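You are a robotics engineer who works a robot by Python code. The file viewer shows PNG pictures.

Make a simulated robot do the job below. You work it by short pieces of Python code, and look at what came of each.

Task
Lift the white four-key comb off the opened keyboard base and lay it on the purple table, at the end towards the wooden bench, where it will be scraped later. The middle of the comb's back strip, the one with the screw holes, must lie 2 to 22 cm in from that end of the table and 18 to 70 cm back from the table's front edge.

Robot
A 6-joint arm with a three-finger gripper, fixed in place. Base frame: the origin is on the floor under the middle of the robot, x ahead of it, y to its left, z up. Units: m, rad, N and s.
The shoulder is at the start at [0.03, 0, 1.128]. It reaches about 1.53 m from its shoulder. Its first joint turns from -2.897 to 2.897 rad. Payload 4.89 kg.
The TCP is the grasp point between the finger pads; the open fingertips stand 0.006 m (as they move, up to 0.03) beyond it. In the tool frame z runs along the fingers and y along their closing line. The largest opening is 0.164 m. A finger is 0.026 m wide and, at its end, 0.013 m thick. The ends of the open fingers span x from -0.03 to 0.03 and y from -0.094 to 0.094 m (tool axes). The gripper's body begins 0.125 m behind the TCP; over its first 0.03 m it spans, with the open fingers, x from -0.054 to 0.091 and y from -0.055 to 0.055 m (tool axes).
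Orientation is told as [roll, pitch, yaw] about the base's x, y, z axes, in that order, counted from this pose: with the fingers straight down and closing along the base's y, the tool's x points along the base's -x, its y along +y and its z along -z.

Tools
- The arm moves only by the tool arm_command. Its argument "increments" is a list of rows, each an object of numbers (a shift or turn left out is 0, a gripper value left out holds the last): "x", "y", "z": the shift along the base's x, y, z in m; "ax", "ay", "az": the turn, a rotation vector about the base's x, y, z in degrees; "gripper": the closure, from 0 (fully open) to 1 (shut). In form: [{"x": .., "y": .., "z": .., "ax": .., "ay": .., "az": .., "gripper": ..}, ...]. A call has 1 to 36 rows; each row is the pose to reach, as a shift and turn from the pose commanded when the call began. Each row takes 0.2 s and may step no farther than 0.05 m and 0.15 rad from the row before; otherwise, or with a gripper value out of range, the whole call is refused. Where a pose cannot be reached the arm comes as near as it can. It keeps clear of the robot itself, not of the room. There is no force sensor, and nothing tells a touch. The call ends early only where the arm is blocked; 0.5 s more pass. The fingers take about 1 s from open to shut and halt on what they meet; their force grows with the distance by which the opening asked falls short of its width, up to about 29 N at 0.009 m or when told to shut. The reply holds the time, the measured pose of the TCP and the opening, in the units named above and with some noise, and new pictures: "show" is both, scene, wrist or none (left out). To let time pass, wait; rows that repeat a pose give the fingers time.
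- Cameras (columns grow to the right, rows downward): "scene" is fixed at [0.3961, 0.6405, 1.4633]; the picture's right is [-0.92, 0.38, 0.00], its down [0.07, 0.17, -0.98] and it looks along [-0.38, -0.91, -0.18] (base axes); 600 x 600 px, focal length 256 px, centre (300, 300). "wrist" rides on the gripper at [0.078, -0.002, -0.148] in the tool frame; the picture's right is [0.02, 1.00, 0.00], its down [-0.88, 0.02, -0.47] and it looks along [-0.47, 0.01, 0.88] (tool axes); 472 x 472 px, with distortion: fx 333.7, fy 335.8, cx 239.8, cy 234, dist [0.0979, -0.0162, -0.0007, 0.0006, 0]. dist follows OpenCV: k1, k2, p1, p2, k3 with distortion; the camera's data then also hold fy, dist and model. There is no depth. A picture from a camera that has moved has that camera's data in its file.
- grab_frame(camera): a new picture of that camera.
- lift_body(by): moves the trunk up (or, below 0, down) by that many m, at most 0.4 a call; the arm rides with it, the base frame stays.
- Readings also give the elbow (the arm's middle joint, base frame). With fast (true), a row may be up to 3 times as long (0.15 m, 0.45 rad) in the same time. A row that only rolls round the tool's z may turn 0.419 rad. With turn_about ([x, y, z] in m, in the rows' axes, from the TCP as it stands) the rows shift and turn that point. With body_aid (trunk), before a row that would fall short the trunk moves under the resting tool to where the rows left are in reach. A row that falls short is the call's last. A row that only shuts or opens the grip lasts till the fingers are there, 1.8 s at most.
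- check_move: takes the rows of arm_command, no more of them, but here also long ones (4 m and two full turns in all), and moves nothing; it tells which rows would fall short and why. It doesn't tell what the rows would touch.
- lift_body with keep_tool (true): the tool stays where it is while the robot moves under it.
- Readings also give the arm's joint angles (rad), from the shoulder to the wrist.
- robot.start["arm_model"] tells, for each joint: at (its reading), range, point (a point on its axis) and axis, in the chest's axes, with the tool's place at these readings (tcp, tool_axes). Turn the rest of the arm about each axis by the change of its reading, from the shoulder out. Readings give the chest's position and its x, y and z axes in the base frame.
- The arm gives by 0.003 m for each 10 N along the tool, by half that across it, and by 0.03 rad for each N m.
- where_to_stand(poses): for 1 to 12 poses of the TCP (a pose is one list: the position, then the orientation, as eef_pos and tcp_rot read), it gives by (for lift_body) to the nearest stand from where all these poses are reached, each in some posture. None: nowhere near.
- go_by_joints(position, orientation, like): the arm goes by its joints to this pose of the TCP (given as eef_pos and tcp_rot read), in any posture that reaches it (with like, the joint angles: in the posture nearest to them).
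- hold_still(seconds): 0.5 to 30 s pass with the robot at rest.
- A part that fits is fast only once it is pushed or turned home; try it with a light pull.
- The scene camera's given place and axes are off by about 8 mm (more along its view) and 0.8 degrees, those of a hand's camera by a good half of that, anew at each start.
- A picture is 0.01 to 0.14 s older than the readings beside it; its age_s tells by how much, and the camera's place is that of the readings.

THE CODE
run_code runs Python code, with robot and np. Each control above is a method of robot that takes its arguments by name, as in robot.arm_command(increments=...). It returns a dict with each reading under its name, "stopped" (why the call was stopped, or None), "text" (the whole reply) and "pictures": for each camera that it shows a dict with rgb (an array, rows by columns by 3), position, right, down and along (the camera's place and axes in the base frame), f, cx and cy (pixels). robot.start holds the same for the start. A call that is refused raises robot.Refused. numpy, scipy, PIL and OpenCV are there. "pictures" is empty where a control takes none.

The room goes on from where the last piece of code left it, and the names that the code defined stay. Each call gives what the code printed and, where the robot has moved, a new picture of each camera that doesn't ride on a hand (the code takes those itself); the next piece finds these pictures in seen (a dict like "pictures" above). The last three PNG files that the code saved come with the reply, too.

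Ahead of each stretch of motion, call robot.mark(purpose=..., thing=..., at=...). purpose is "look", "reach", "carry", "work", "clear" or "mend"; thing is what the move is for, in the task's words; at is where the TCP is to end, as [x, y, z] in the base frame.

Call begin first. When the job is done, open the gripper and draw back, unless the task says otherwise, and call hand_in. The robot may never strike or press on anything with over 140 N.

Request:
begin()

```text
The code runs in /workdir/runs/start0.
time_s: 0.0
eef_pos: [0.3582, -0.5901, 0.9999]
tcp_rot: [-0.001, 0.0, -0.001]
width: 0.1637
joint angles: [1.063, 0.332, 0.0, 2.368, 0.0, 1.571, -1.063]
elbow: [0.1222, -0.1713, 1.688]
trunk travel left (down, up): [-0.175, 0.215]
chest position: [-0.001, 0.0006, 1.1285]
chest axes: [[1.0, -0.0004, 0.0], [0.0004, 1.0, 0.0], [0.0, 0.0, 1.0]]
at 0 s; pictures: scene
```

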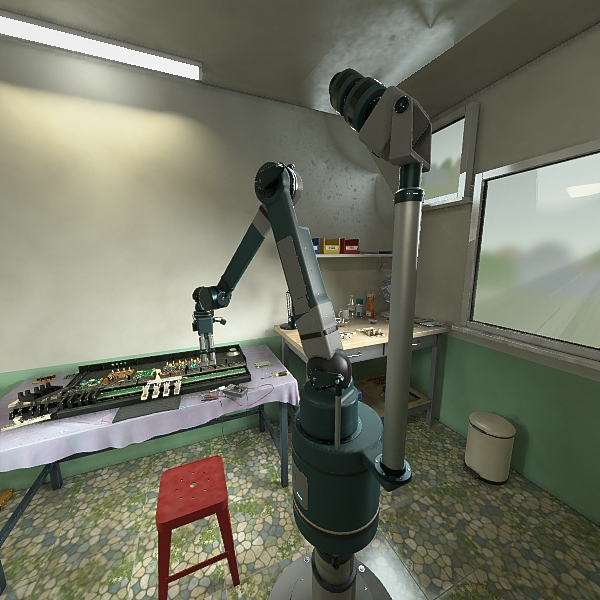

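```python
import cv2, json
from PIL import Image
print({k:v for k,v in robot.start.items() if k!='pictures'})
s=robot.grab_frame(camera='scene')['pictures']['scene']
w=robot.grab_frame(camera='wrist')['pictures']['wrist']
print({k:v for k,v in s.items() if k!='rgb'})
print({k:v for k,v in w.items() if k!='rgb'})
Image.fromarray(s['rgb']).crop((0,310,320,490)).resize((1600,900),Image.LANCZOS).save('s.png')
Image.fromarray(w['rgb']).resize((944,944),Image.LANCZOS).save('w.png')
```

```text
{'stopped': None, 'text': 'time_s: 0.0\neef_pos: [0.3582, -0.5901, 0.9999]\ntcp_rot: [-0.001, 0.0, -0.001]\nwidth: 0.1637\njoint angles: [1.063, 0.332, 0.0, 2.368, 0.0, 1.571, -1.063]\nelbow: [0.1222, -0.1713, 1.688]\ntrunk travel left (down, up): [-0.175, 0.215]\nchest position: [-0.001, 0.0006, 1.1285]\nchest axes: [[1.0, -0.0004, 0.0], [0.0004, 1.0, 0.0], [0.0, 0.0, 1.0]]', 'time_s': 0.0, 'eef_pos': [0.3582, -0.5901, 0.9999], 'tcp_rot': [-0.001, 0.0, -0.001], 'width': 0.1637, 'joint angles': [1.063, 0.332, 0.0, 2.368, 0.0, 1.571, -1.063], 'elbow': [0.1222, -0.1713, 1.688], 'trunk travel left (down, up)': [-0.175, 0.215], 'chest position': [-0.001, 0.0006, 1.1285], 'chest axes': [[1.0, -0.0004, 0.0], [0.0004, 1.0, 0.0], [0.0, 0.0, 1.0]], 'arm_model': {'at': [1.0636, 0.33161, 0.0, 2.36806, 0.0, 1.5708, -1.06308], 'range': [[-2.86234, 2.86234], [-0.90757, 1.46608], [0.0, 0.0], [0.48869, 2.9147], [-2.86234, 2.86234], [-2.00713, 2.00713], [-3.00197, 3.00197]], 'point': [[0.03, 0.0, -0.178], [0.03, 0.0, 0.0], [0.0581, -0.0506, 0.1682], [0.1237, -0.1687, 0.5605], [0.3094, -0.5028, 0.169], [0.358, -0.5902, 0.169], [0.358, -0.5902, 0.104]], 'axis': [[0.0, 0.0, -1.0], [0.0, 0.0, 0.0], [0.0, 0.0, 0.0], [0.0, 0.0, 0.0], [0.4858, -0.8741, 0.0], [0.8741, 0.4858, -0.0001], [0.0, 0.0, -1.0]], 'slides':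 [False, False, False, False, False, False, False], 'tcp': [0.358, -0.5903, -0.128], 'tool_axes': [[-1.0, 0.0005, 0.0], [0.0005, 1.0, 0.0], [0.0, 0.0, -1.0]]}}
{'position': array([0.3961, 0.6405, 1.4633]), 'right': array([-0.9243,  0.3816,  0.    ]), 'down': array([ 0.0684,  0.1656, -0.9838]), 'along': array([-0.3754, -0.9094, -0.1792]), 'f': 256.1, 'cx': 300.0, 'cy': 300.0, 'age_s': 0.039}
{'position': array([ 0.2803, -0.5919,  1.1472]), 'right': array([-0.021 ,  0.9998,  0.0011]), 'down': array([0.8805, 0.0179, 0.4737]), 'along': array([ 0.4736,  0.0109, -0.8807]), 'f': 333.7, 'cx': 239.8, 'cy': 234.0, 'fy': 335.8, 'dist': array([ 0.0979, -0.0162, -0.0007,  0.0006,  0.    ]), 'model': 'radial', 'age_s': 0.038}
at 0 s; pictures: s.png, w.png
```

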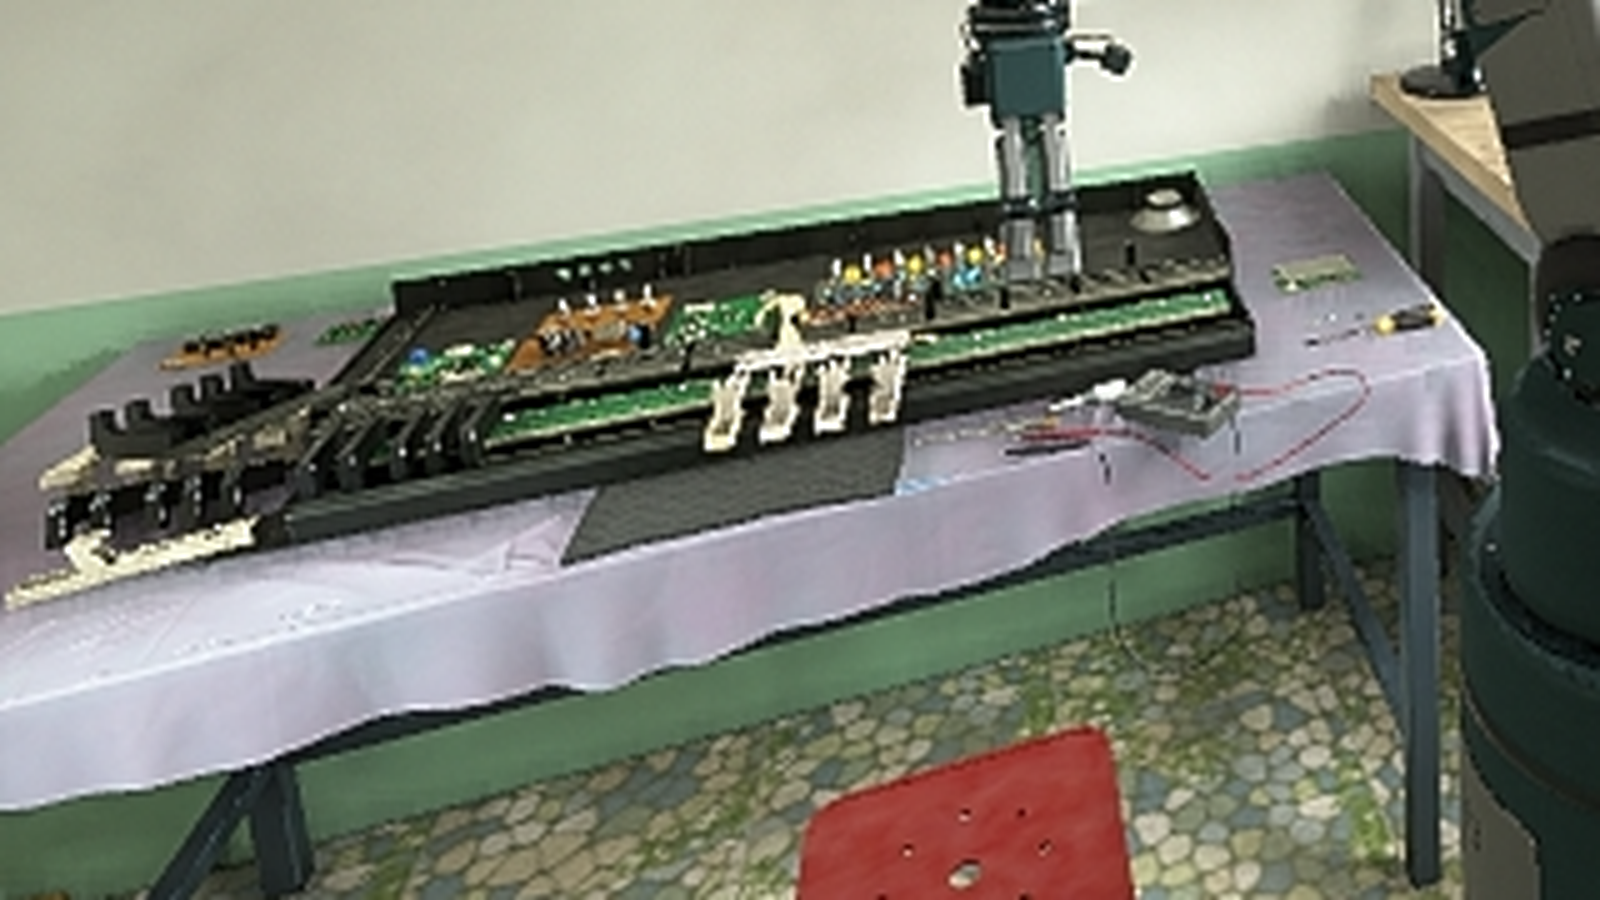

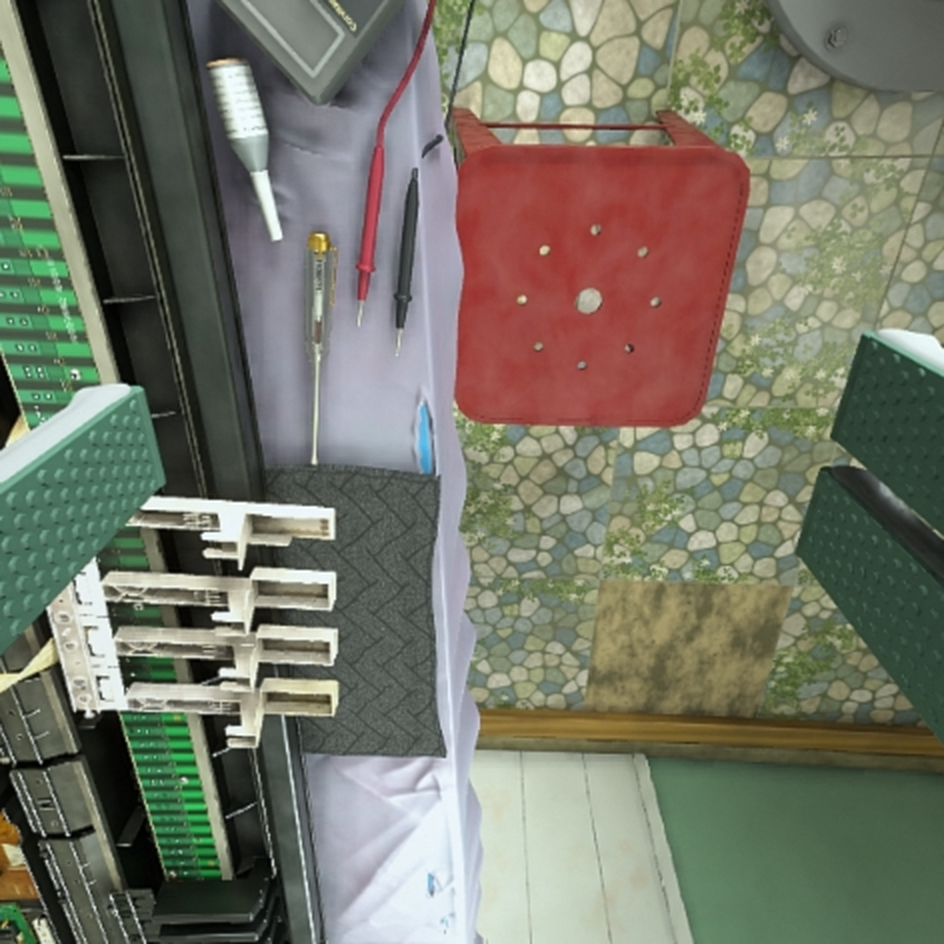

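```python
def ray(c,u,v):
    if 'dist' in c and c['dist'] is not None:
        K=np.array([[c['f'],0,c['cx']],[0,c.get('fy',c['f']),c['cy']],[0,0,1]])
        x,y=cv2.undistortPoints(np.array([[[u,v]]],float),K,np.array(c['dist'],float))[0,0]
    else:
        x,y=(u-c['cx'])/c['f'],(v-c['cy'])/c['f']
    d=x*np.array(c['right'])+y*np.array(c['down'])+np.array(c['along'])
    return np.array(c['position']),d/np.linalg.norm(d)
def onz(c,u,v,z):
    o,d=ray(c,u,v); return o+d*(z-o[2])/d[2]
def proj(c,P):
    P=np.atleast_2d(P)-np.array(c['position'])
    Q=np.c_[P@c['right'],P@c['down'],P@c['along']]
    K=np.array([[c['f'],0,c['cx']],[0,c.get('fy',c['f']),c['cy']],[0,0,1]])
    return cv2.projectPoints(Q,np.zeros(3),np.zeros(3),K,np.array(c.get('dist',np.zeros(5)),float))[0][:,0]
def tri(*obs):
    A=np.zeros((3,3));b=np.zeros(3)
    R=[ray(*o) for o in obs]
    for o,d in R:
        M=np.eye(3)-np.outer(d,d);A+=M;b+=M@o
    P=np.linalg.solve(A,b)
    return P,[np.linalg.norm(np.cross(P-o,d)) for o,d in R]
def crop(c,box,k,name,grid=10):
    from PIL import ImageDraw
    rgb=c['rgb'] if isinstance(c,dict) else c
    im=Image.fromarray(rgb).crop(box).resize(((box[2]-box[0])*k,(box[3]-box[1])*k),Image.BICUBIC)
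    d=ImageDraw.Draw(im)
    for u in range((box[0]//grid+1)*grid,box[2],grid):
        x=(u-box[0]+.5)*k; d.line([x,0,x,8],fill='red'); d.text((x+2,8),str(u),fill='yellow')
    for v in range((box[1]//grid+1)*grid,box[3],grid):
        y=(v-box[1]+.5)*k; d.line([0,y,8,y],fill='red'); d.text((10,y-5),str(v),fill='yellow')
    im.save(name)
def avg(cam,n=6):
    L=[robot.grab_frame(camera=cam)['pictures'][cam] for i in range(n)]
    c=dict(L[0]); c['rgb']=np.mean([l['rgb'] for l in L],0).round().astype(np.uint8)
    for k in ['position','right','down','along']: c[k]=np.mean([l[k] for l in L],0)
    return c
s0=avg('scene'); w0=avg('wrist')
crop(s0,(120,355,210,420),14,'a.png')
crop(w0,(0,220,200,400),6,'b.png')
crop(s0,(210,325,310,420),11,'c.png')
```

```text
at 0 s; pictures: a.png, b.png, c.png
```

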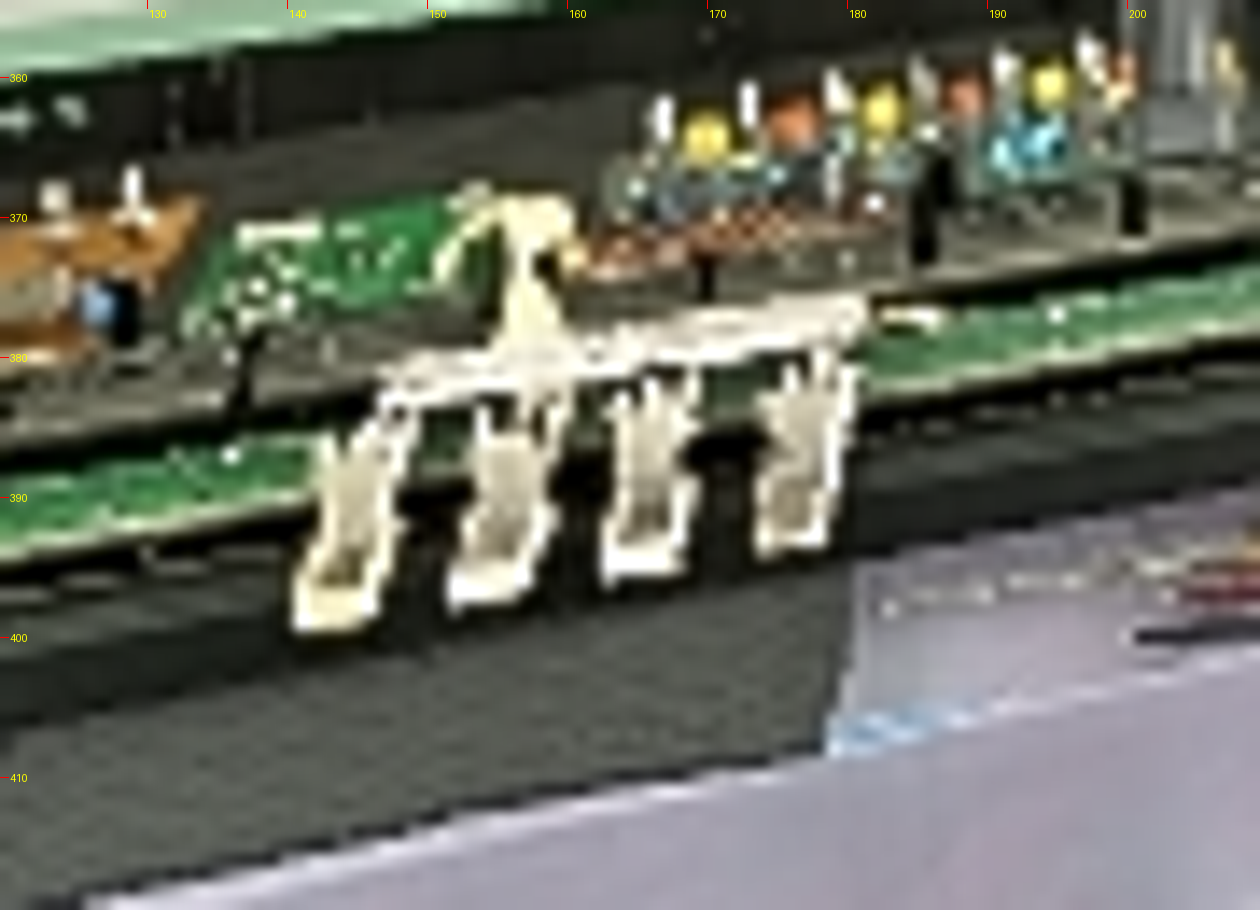

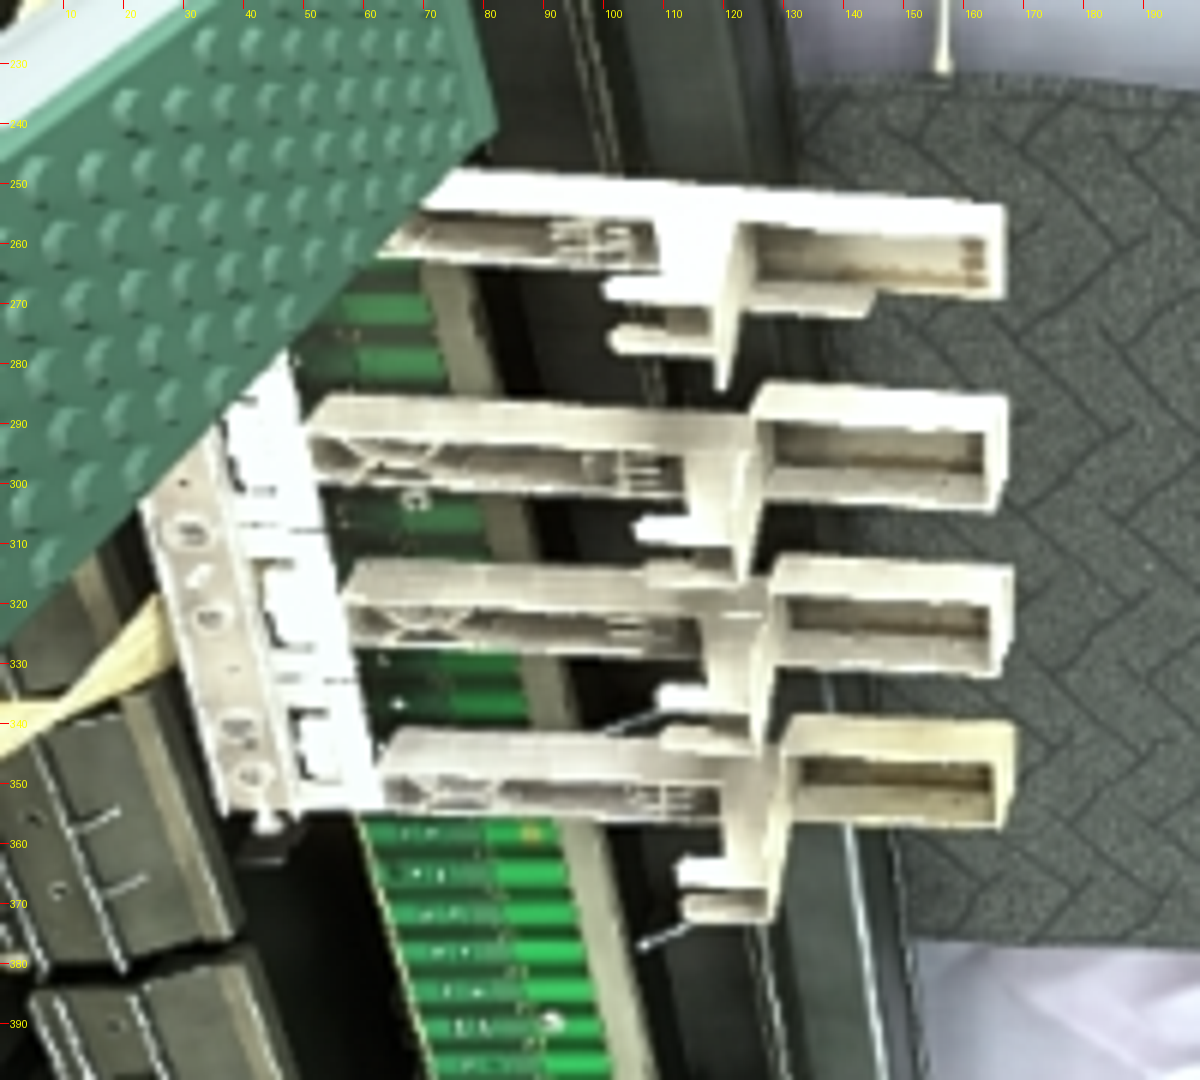

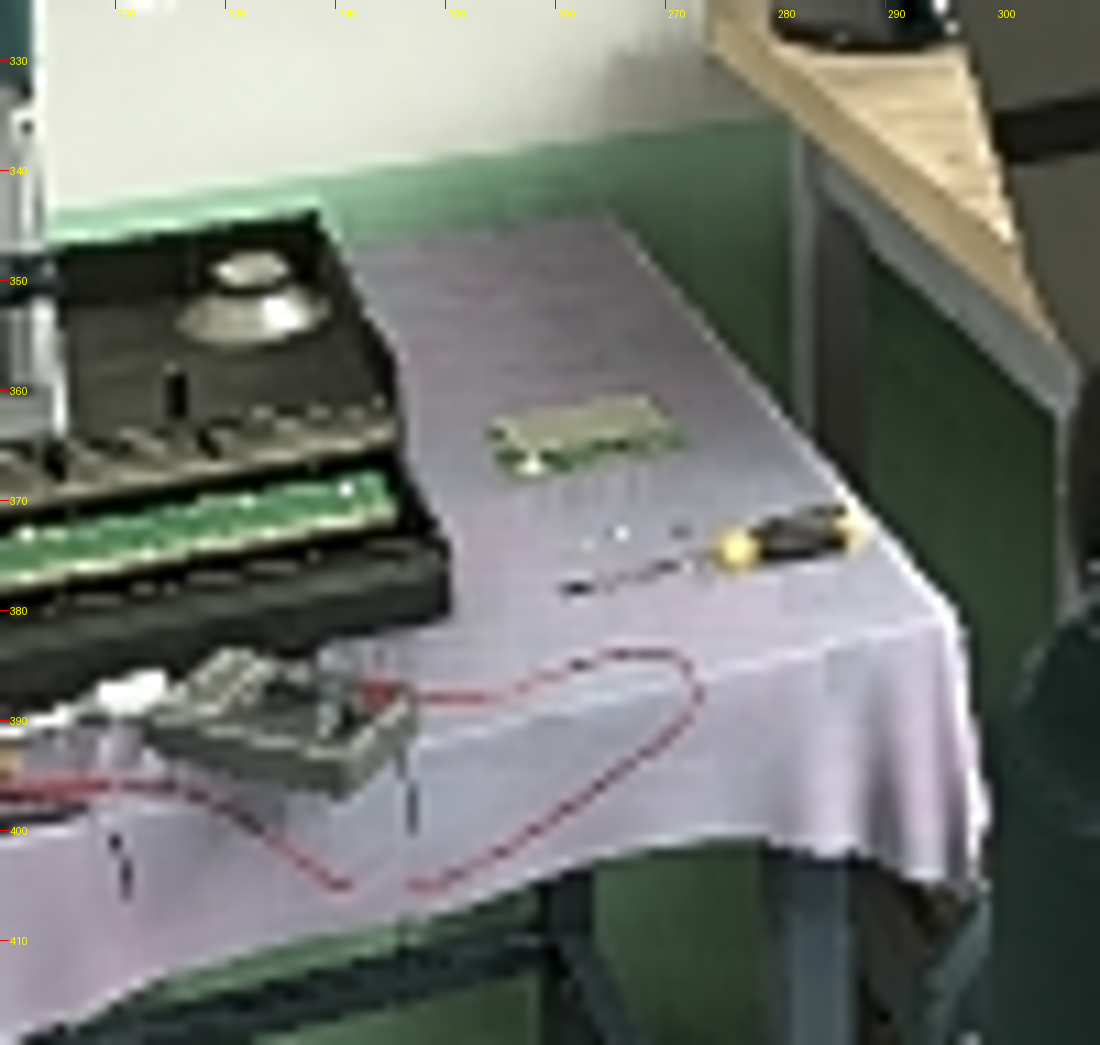

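```python
np.set_printoptions(precision=4,suppress=True)
for n,a,b in [('mat r',(178.5,408),(219.5,238)),('mat l',(112.5,423),(223,378)),('tester tip',(183,398),(157,231)),
 ('k1 inner',(173.7,392.7),(165.5,269)),('k2 inner',(162.8,394.6),(164.5,304)),('k3',(151.8,396.7),(165.5,331.5)),('k4',(140.7,398),(166,357)),
 ('strip l back',(147,381),(37,355)),('black probe tip',(201,400),(199,177)),('multim corner',(222,389),(159,50))]:
    print(n,tri((s0,*a),(w0,*b)))
for z in [.74,.76,.78,.8]:
    print(z,[onz(s0,*p,z) for p in [(295,380),(265,344),(179,408),(0,441),(254,363),(272,365),(250,380),(262,378),(288,372)]])
```

```text
mat r (array([ 0.5097, -0.6153,  0.7326]), [np.float64(0.0005087461134391593), np.float64(0.0005087461134389844)])
mat l (array([ 0.7766, -0.6081,  0.7374]), [np.float64(0.008440829237412434), np.float64(0.008440829237412737)])
tester tip (array([ 0.4952, -0.7004,  0.7355]), [np.float64(0.0037907686822109864), np.float64(0.00379076868221094)])
k1 inner (array([ 0.5307, -0.6837,  0.7805]), [np.float64(0.0005271446088398393), np.float64(0.000527144608839739)])
k2 inner (array([ 0.5822, -0.6874,  0.7824]), [np.float64(0.0045786421684683035), np.float64(0.0045786421684684015)])
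k3 (array([ 0.6304, -0.6892,  0.7824]), [np.float64(0.005796920805519748), np.float64(0.005796920805519732)])
k4 (array([ 0.6768, -0.6911,  0.7856]), [np.float64(0.005967834652452455), np.float64(0.00596783465245259)])
strip l back (array([ 0.6758, -0.876 ,  0.7824]), [np.float64(0.004849943312204457), np.float64(0.004849943312204302)])
black probe tip (array([ 0.4128, -0.6388,  0.7396]), [np.float64(0.006093370729728226), np.float64(0.006093370729728378)])
multim corner (array([ 0.2925, -0.6735,  0.7554]), [np.float64(0.00841064629973246), np.float64(0.008410646299732445)])
0.74 [array([-0.1034, -0.6457,  0.74  ]), array([-0.0969, -1.2976,  0.74  ]), array([ 0.5059, -0.6012,  0.74  ]), array([ 1.1436, -0.629 ,  0.74  ]), array([ 0.0654, -0.9689,  0.74  ]), array([-0.0373, -0.8926,  0.74  ]), array([ 0.138 , -0.7454,  0.74  ]), array([ 0.0677, -0.7425,  0.74  ]), array([-0.1004, -0.7571,  0.74  ])]
0.76 [array([-0.0896, -0.6101,  0.76  ]), array([-0.0832, -1.2441,  0.76  ]), array([ 0.5028, -0.5669,  0.76  ]), array([ 1.123 , -0.5939,  0.76  ]), array([ 0.0746, -0.9244,  0.76  ]), array([-0.0253, -0.8502,  0.76  ]), array([ 0.1452, -0.707 ,  0.76  ]), array([ 0.0768, -0.7043,  0.76  ]), array([-0.0867, -0.7185,  0.76  ])]
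0.78 [array([-0.0758, -0.5745,  0.78  ]), array([-0.0696, -1.1905,  0.78  ]), array([ 0.4998, -0.5325,  0.78  ]), array([ 1.1023, -0.5588,  0.78  ]), array([ 0.0837, -0.8799,  0.78  ]), array([-0.0133, -0.8078,  0.78  ]), array([ 0.1523, -0.6687,  0.78  ]), array([ 0.0858, -0.666 ,  0.78  ]), array([-0.0729, -0.6799,  0.78  ])]
0.8 [array([-0.062, -0.539,  0.8  ]), array([-0.056 , -1.1369,  0.8   ]), array([ 0.4968, -0.4982,  0.8   ]), array([ 1.0816, -0.5237,  0.8   ]), array([ 0.0929, -0.8354,  0.8   ]), array([-0.0013, -0.7654,  0.8   ]), array([ 0.1595, -0.6304,  0.8   ]), array([ 0.0949, -0.6278,  0.8   ]), array([-0.0592, -0.6412,  0.8   ])]
at 0 s; pictures: none, as the robot has not moved
```

```python
from scipy.spatial.transform import Rotation as Rot
cmd={'p':np.array([0.358,-0.590,1.0]),'R':Rot.identity(),'g':0.0}
def ease(t): return 0.5-0.5*np.cos(np.pi*t)
def mkrows(p,R=None,g=None,n=None,vmax=0.035,wmax=0.13):
    p=np.array(p,float); d=p-cmd['p']
    rv=((R*cmd['R'].inv()).as_rotvec() if R is not None else np.zeros(3))
    g1=cmd['g'] if g is None else g
    if n is None: n=int(max(3,np.ceil(np.linalg.norm(d)*1.571/vmax),np.ceil(np.linalg.norm(rv)*1.571/wmax)))
    rows=[]
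    for i in range(1,n+1):
        s=ease(i/n); a=np.degrees(rv*s)
        rows.append(dict(x=d[0]*s,y=d[1]*s,z=d[2]*s,ax=a[0],ay=a[1],az=a[2],gripper=cmd['g']+(g1-cmd['g'])*min(1,s*1.3)))
    return [{k:float(v) for k,v in r.items()} for r in rows]
def run(rows,show='wrist'):
    r=robot.arm_command(increments=rows,show=show)
    l=rows[-1]
    cmd['p']=cmd['p']+np.array([l.get('x',0),l.get('y',0),l.get('z',0)])
    cmd['R']=Rot.from_rotvec(np.radians([l.get('ax',0),l.get('ay',0),l.get('az',0)]))*cmd['R']
    cmd['g']=l.get('gripper',cmd['g'])
    print(r['text'],'\nstopped',r['stopped'],'cmd',cmd['p'])
    return r
R1=Rot.from_euler('z',-90,degrees=True)
rows=mkrows([0.595,-0.785,0.90],R1,0.0,wmax=0.145)
print(len(rows)); chk=robot.check_move(increments=rows); print(chk['text'])
print(robot.where_to_stand(poses=[[0.595,-0.79,0.80,0,0,-1.571],[0.02,-1.15,0.76,0,0,-1.571],[0.02,-1.15,0.95,0,0,-1.571]])['text'])
robot.mark(purpose='reach',thing='white four-key comb',at=[0.595,-0.785,0.90])
r=run(rows)
w1=avg('wrist'); s1=avg('scene')
Image.fromarray(w1['rgb']).resize((1416,1416),Image.BICUBIC).save('w.png')
```

```text
18
every row is in reach
by: 0.0
time_s: 3.9
eef_pos: [0.5957, -0.7857, 0.8996]
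tcp_rot: [-0.002, 0.002, -1.572]
width: 0.1637
joint angles: [0.946, 0.824, 0.0, 2.227, 0.002, 1.574, 0.625]
elbow: [0.2843, -0.3525, 1.5297]
joints allow a turn about the tool's z of: [2.269, -3.491]
trunk travel left (down, up): [-0.175, 0.215]
chest position: [-0.0011, 0.0006, 1.1285]
chest axes: [[1.0, 0.0, 0.0001], [0.0, 1.0, 0.0], [-0.0001, 0.0, 1.0]] 
stopped None cmd [ 0.595 -0.785  0.9  ]
at 4 s; pictures: scene, w.png
```

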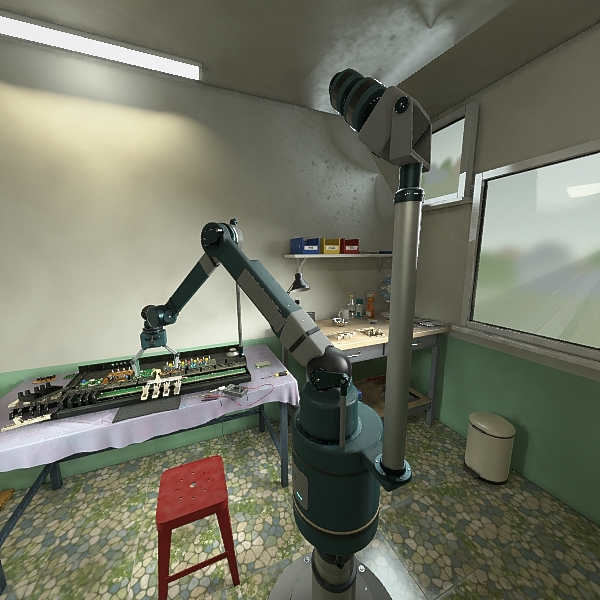

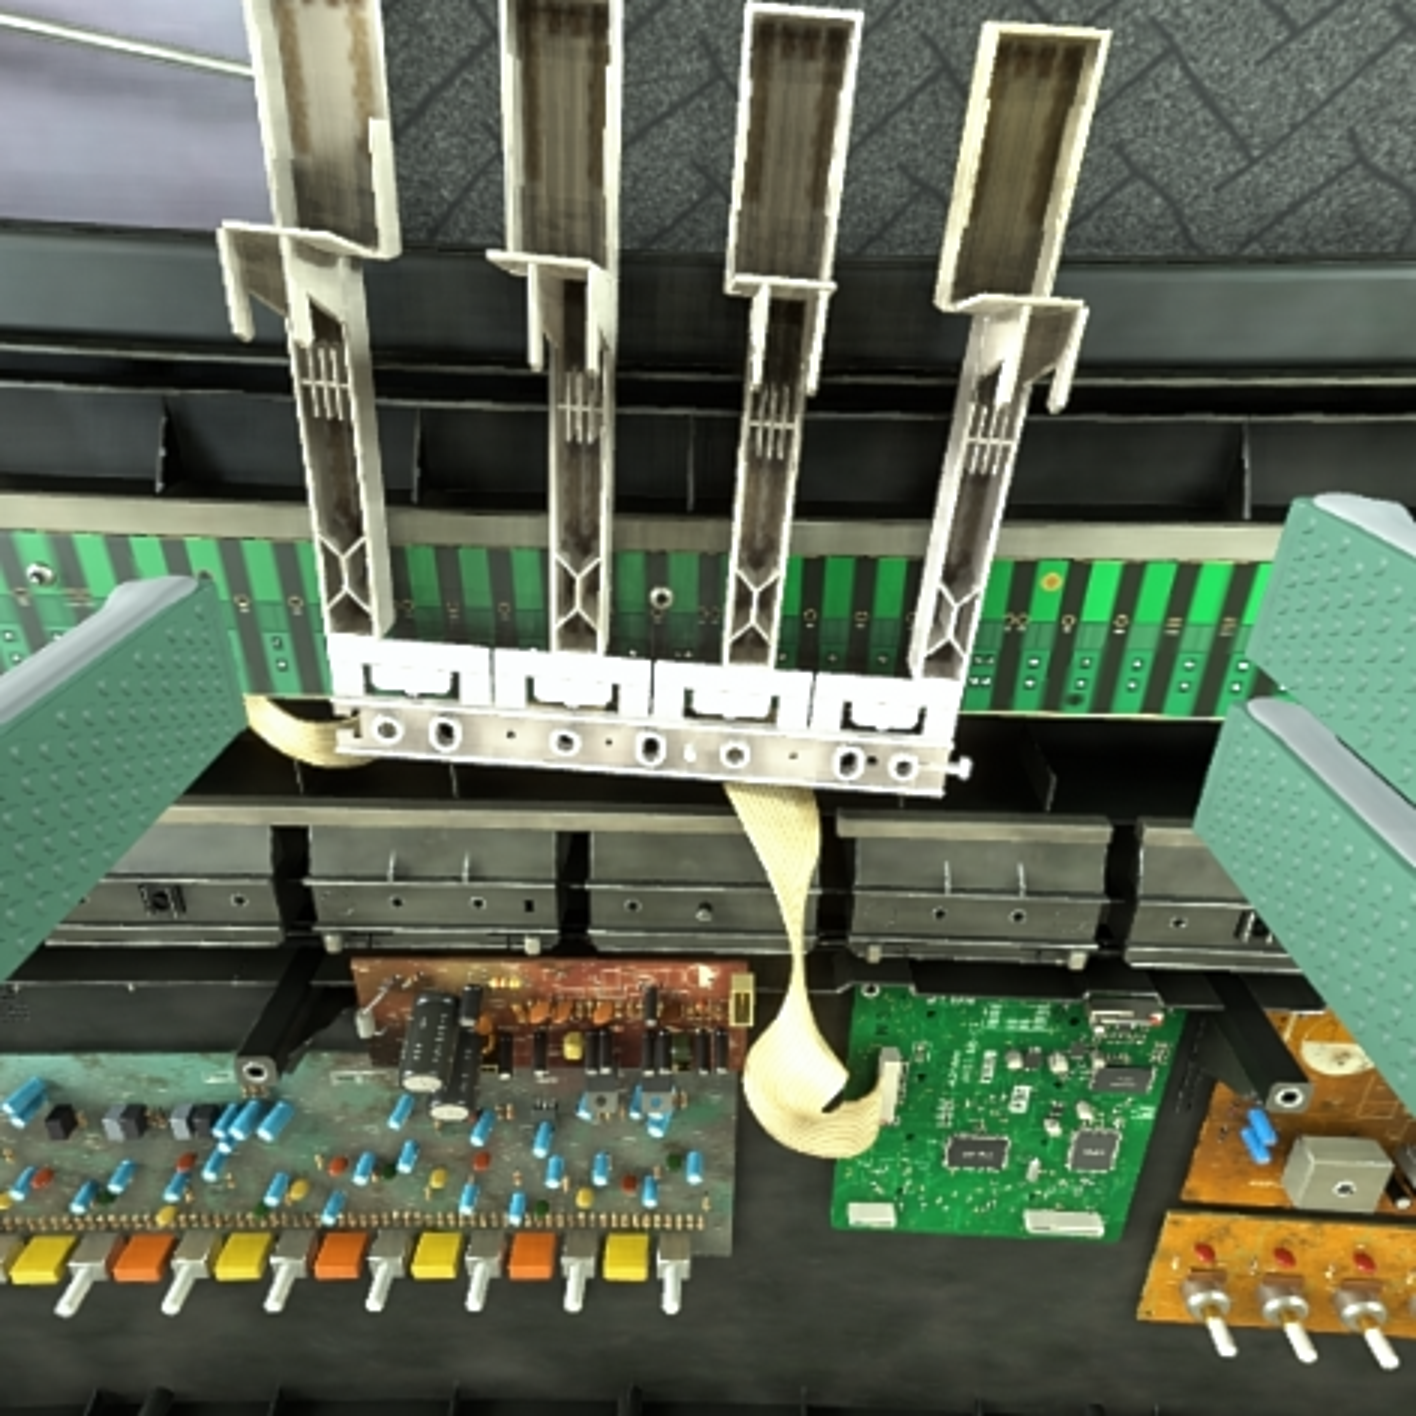

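```python
a=np.hstack([s0['rgb'][150:420,120:360],s1['rgb'][150:420,120:360]])
Image.fromarray(a).resize((480*3,270*3),Image.BICUBIC).save('a.png')
crop(w1,(60,0,220,150),8,'b.png')
crop(w1,(220,0,380,150),8,'c.png')
```

```text
at 4 s; pictures: a.png, b.png, c.png
```

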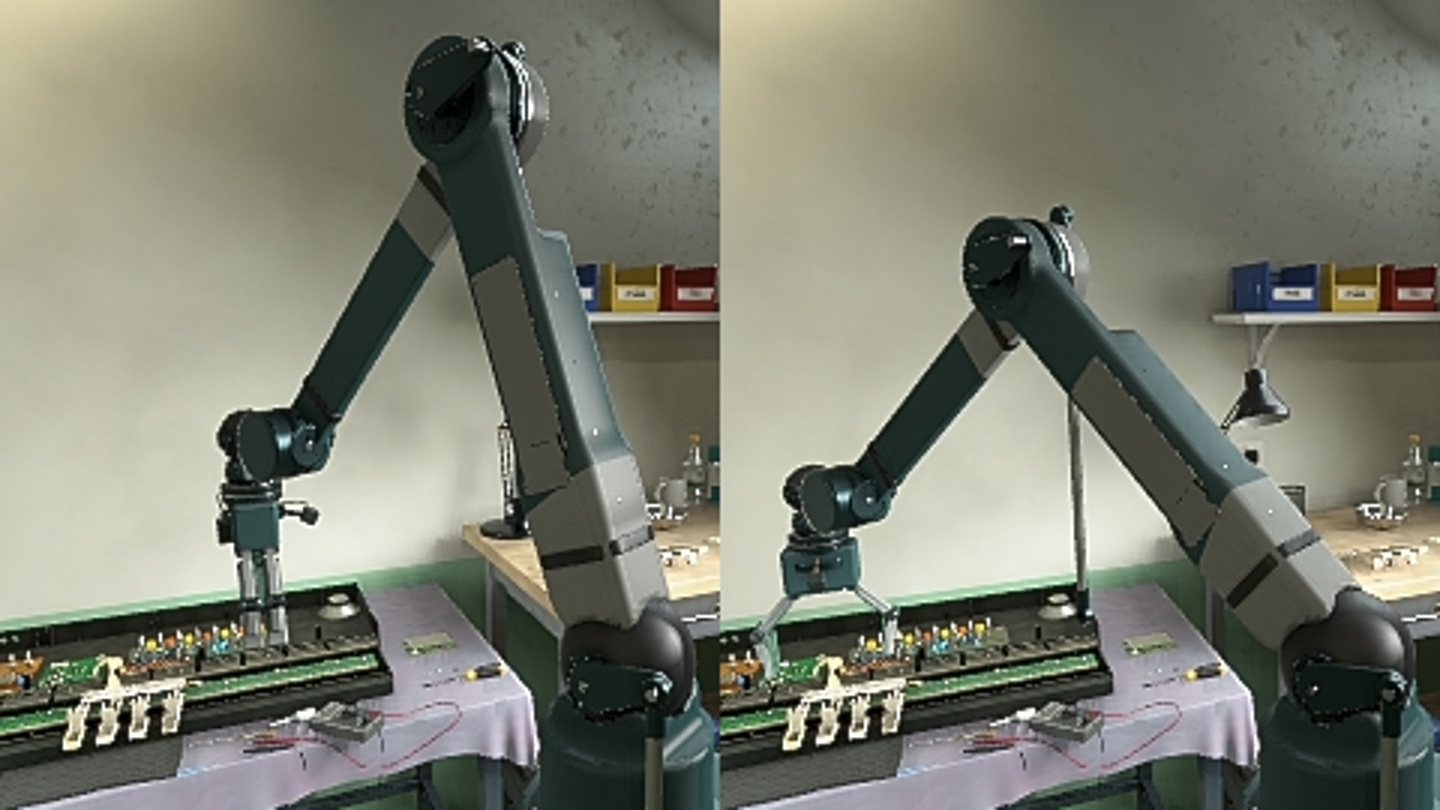

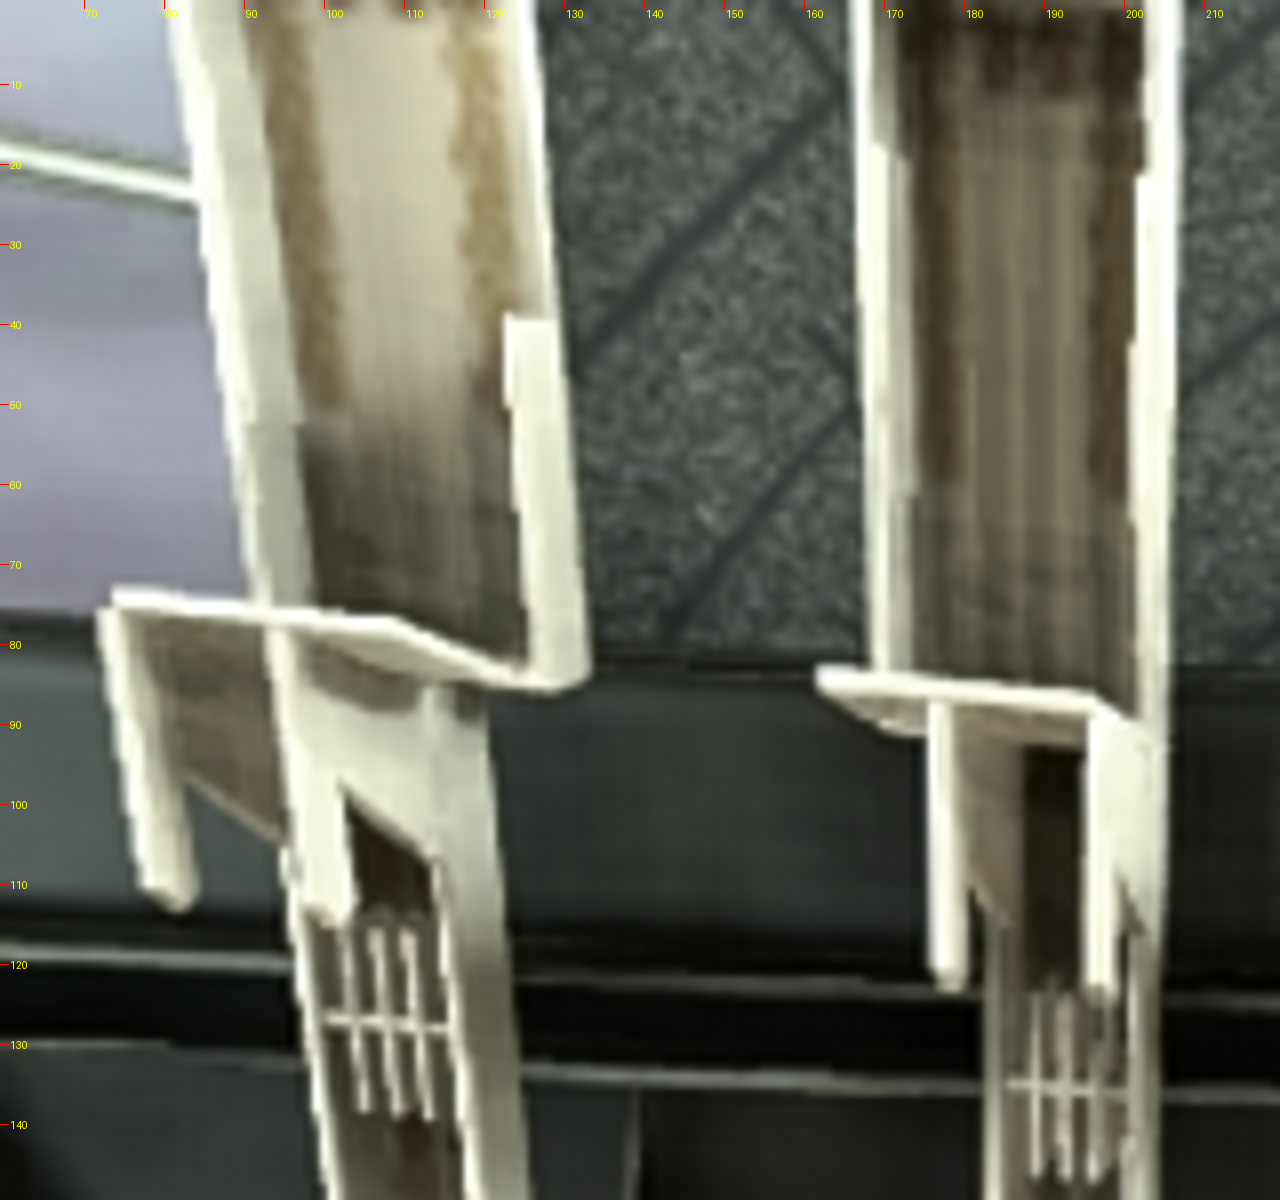

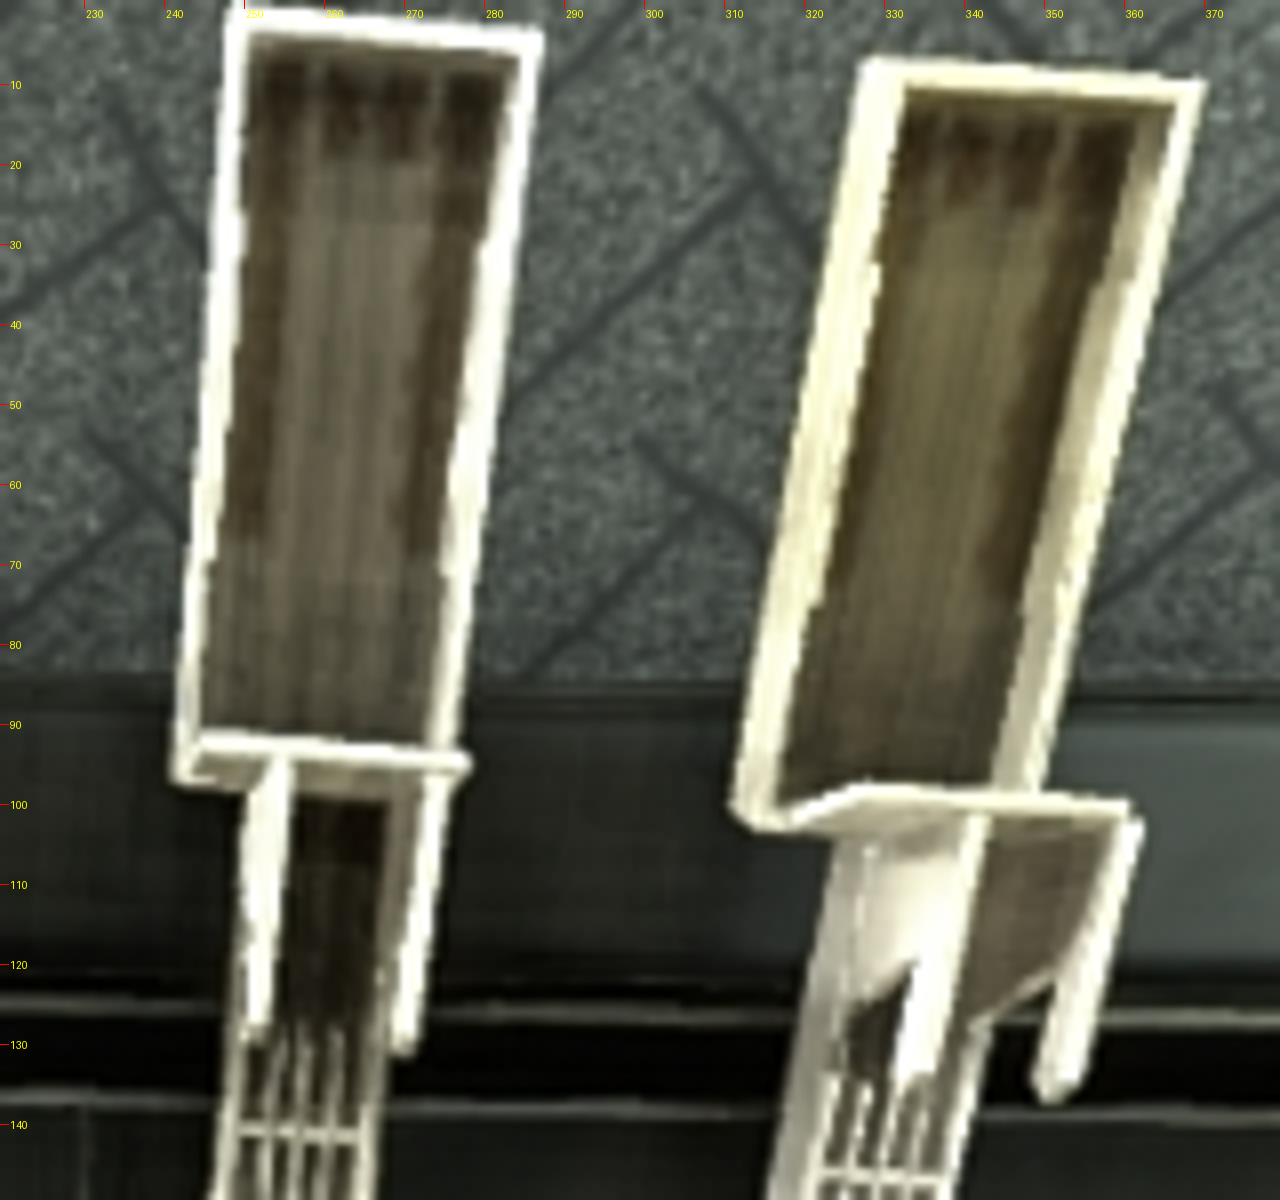

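```python
crop(w1,(160,150,340,280),7,'a.png')
crop(w0,(15,275,135,380),10,'b.png')
F={'k4 front +x':((166.3,357),(369,9.5)),'k3 front +x':((166,331.5),(287,3.7)),
'k1 hook a':((100,267.5),(81,112.5)),'k1 hook b':((101,276),(100.5,114.5)),
'k4 hook a':((112.5,365),(332.5,135.5)),'k4 hook b':((113.5,371),(351,136.5)),
'k2 hook a':((105.5,307.5),(178,123)),'k3 hook a':((109,335.5),(251.5,130)),
'hole7':((41.7,349),(301,256)),'hole6':((39,340.5),(283.5,254.5)),'hole5':((34.5,322.3),(245,251.5)),'hole4':((31.5,308),(216.5,249)),
'pcb screw':((68.5,302.5),(220,199)),'orange':((88,358),(350,193.5)),
'k2 cross':((103,298),(192.5,135.5)),'k4 cross':((109,353),(329.5,146.5)),
'k2 X':((65,296.5),(193,200)),'k3 X':((71,324),(252,204.5)),'k4 X':((76,351.5),(316.5,209))}
for n,(a,b) in F.items():
    P,e=tri((w0,*a),(w1,*b)); print(n,P,np.round(e,4))
```

```text
k4 front +x [ 0.6686 -0.6879  0.8014] [0.0014 0.0014]
k3 front +x [ 0.62   -0.6849  0.8016] [0.0011 0.0011]
k1 hook a [ 0.4971 -0.7434  0.8292] [0.0007 0.0007]
k1 hook b [ 0.5085 -0.744   0.8294] [0.0008 0.0008]
k4 hook a [ 0.6528 -0.753   0.8276] [0.0005 0.0005]
k4 hook b [ 0.6647 -0.7536  0.8271] [0.0004 0.0004]
k2 hook a [ 0.5549 -0.7471  0.8284] [0.0005 0.0005]
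k3 hook a [ 0.6011 -0.7503  0.8271] [0.0004 0.0004]
hole7 [ 0.6483 -0.8559  0.8039] [0.001 0.001]
hole6 [ 0.6334 -0.8559  0.803 ] [0.0005 0.0005]
hole5 [ 0.6004 -0.8531  0.8041] [0.0005 0.0005]
hole4 [ 0.5763 -0.8507  0.8045] [0.0006 0.0006]
pcb screw [ 0.5787 -0.8118  0.791 ] [0. 0.]
orange [ 0.6856 -0.8071  0.7865] [0.0002 0.0002]
k2 cross [ 0.5603 -0.7595  0.8043] [0.0005 0.0005]
k4 cross [ 0.6585 -0.7665  0.8025] [0.0012 0.0012]
k2 X [ 0.5585 -0.807   0.8038] [0.0008 0.0008]
k3 X [ 0.6049 -0.8099  0.8028] [0.0011 0.0011]
k4 X [ 0.6566 -0.8137  0.8011] [0.0009 0.0009]
at 4 s; pictures: a.png, b.png
```

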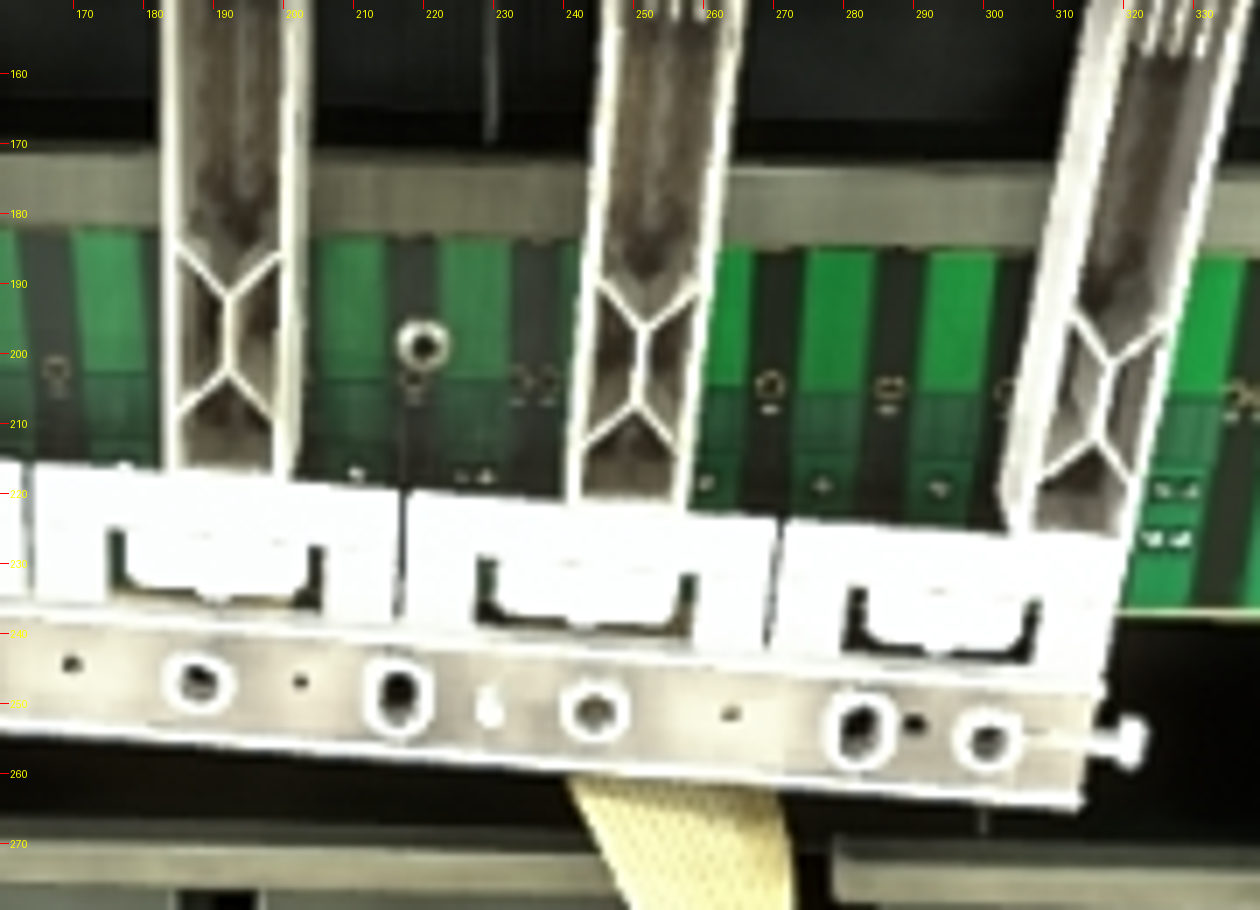

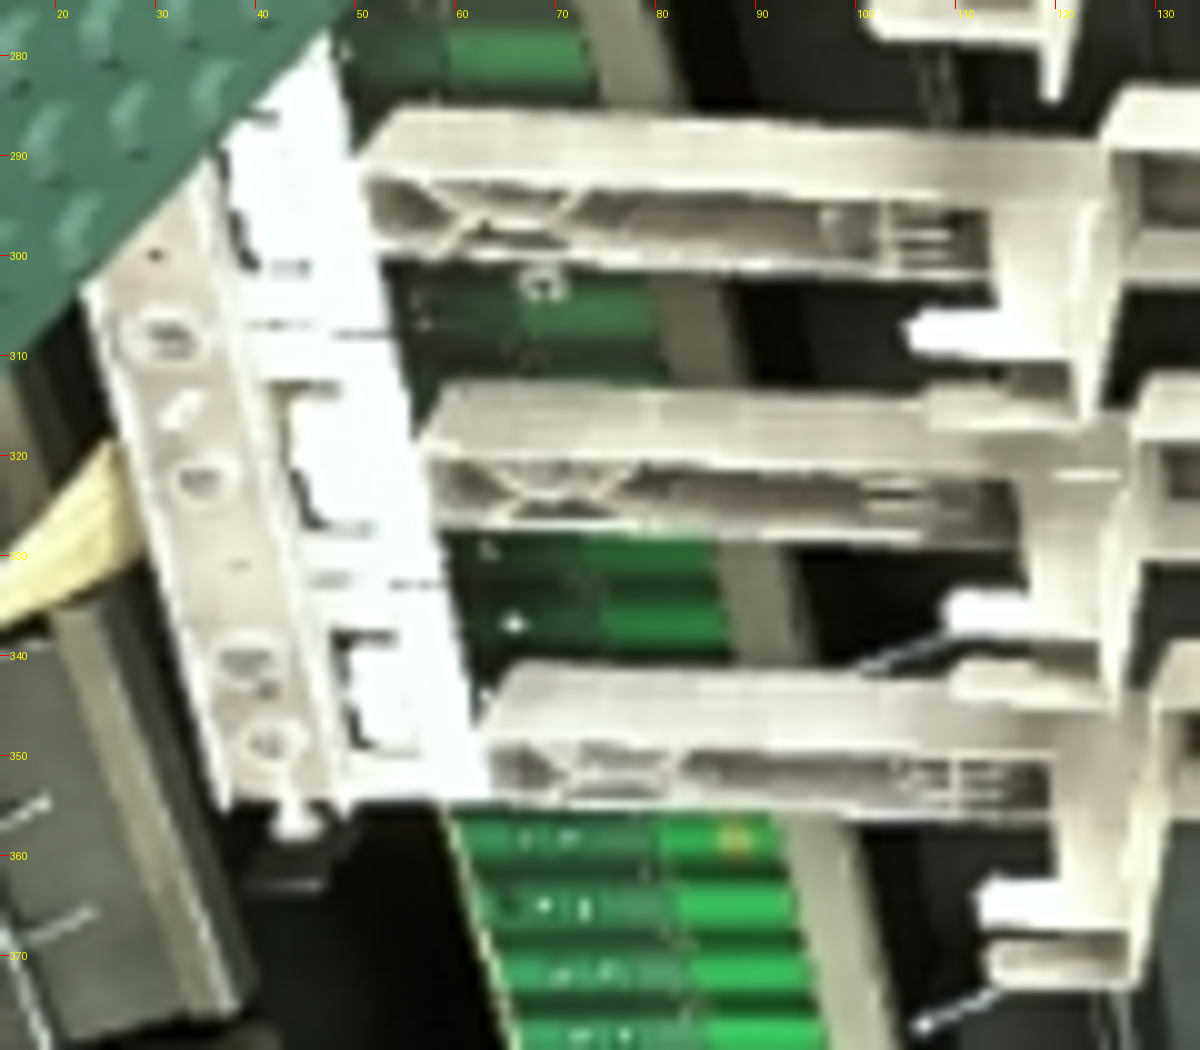

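```python
def toolR(rot): return Rot.from_euler('xyz',rot).as_matrix()@np.diag([-1,1,-1.])
P1=np.array(r['eef_pos']);T1=toolR(r['tcp_rot'])
print('cam in tool',T1.T@(w1['position']-P1),T1.T@w1['right'],T1.T@w1['down'],T1.T@w1['along'])
for q in [(.013,-.082,.006),(-.013,-.082,.006),(.03,.082,.006),(.004,.082,.006),(-.004,.082,.006),(-.03,.082,.006)]:
    print(q,proj(w1,P1+T1@np.array(q)))
crop(w1,(30,170,110,270),10,'a.png')
crop(w1,(385,150,472,300),8,'b.png')
```

```text
cam in tool [ 0.0788 -0.003  -0.1477] [ 0.0215  0.9998 -0.0013] [-0.8813  0.0183 -0.4722] [-0.4721  0.0112  0.8815]
(0.013, -0.082, 0.006) [[ 73.8481 200.6638]]
(-0.013, -0.082, 0.006) [[ 84.7438 247.1388]]
(0.03, 0.082, 0.006) [[420.1634 173.176 ]]
(0.004, 0.082, 0.006) [[405.0844 223.7069]]
(-0.004, 0.082, 0.006) [[401.0156 237.7186]]
(-0.03, 0.082, 0.006) [[389.2566 279.2633]]
at 4 s; pictures: a.png, b.png
```

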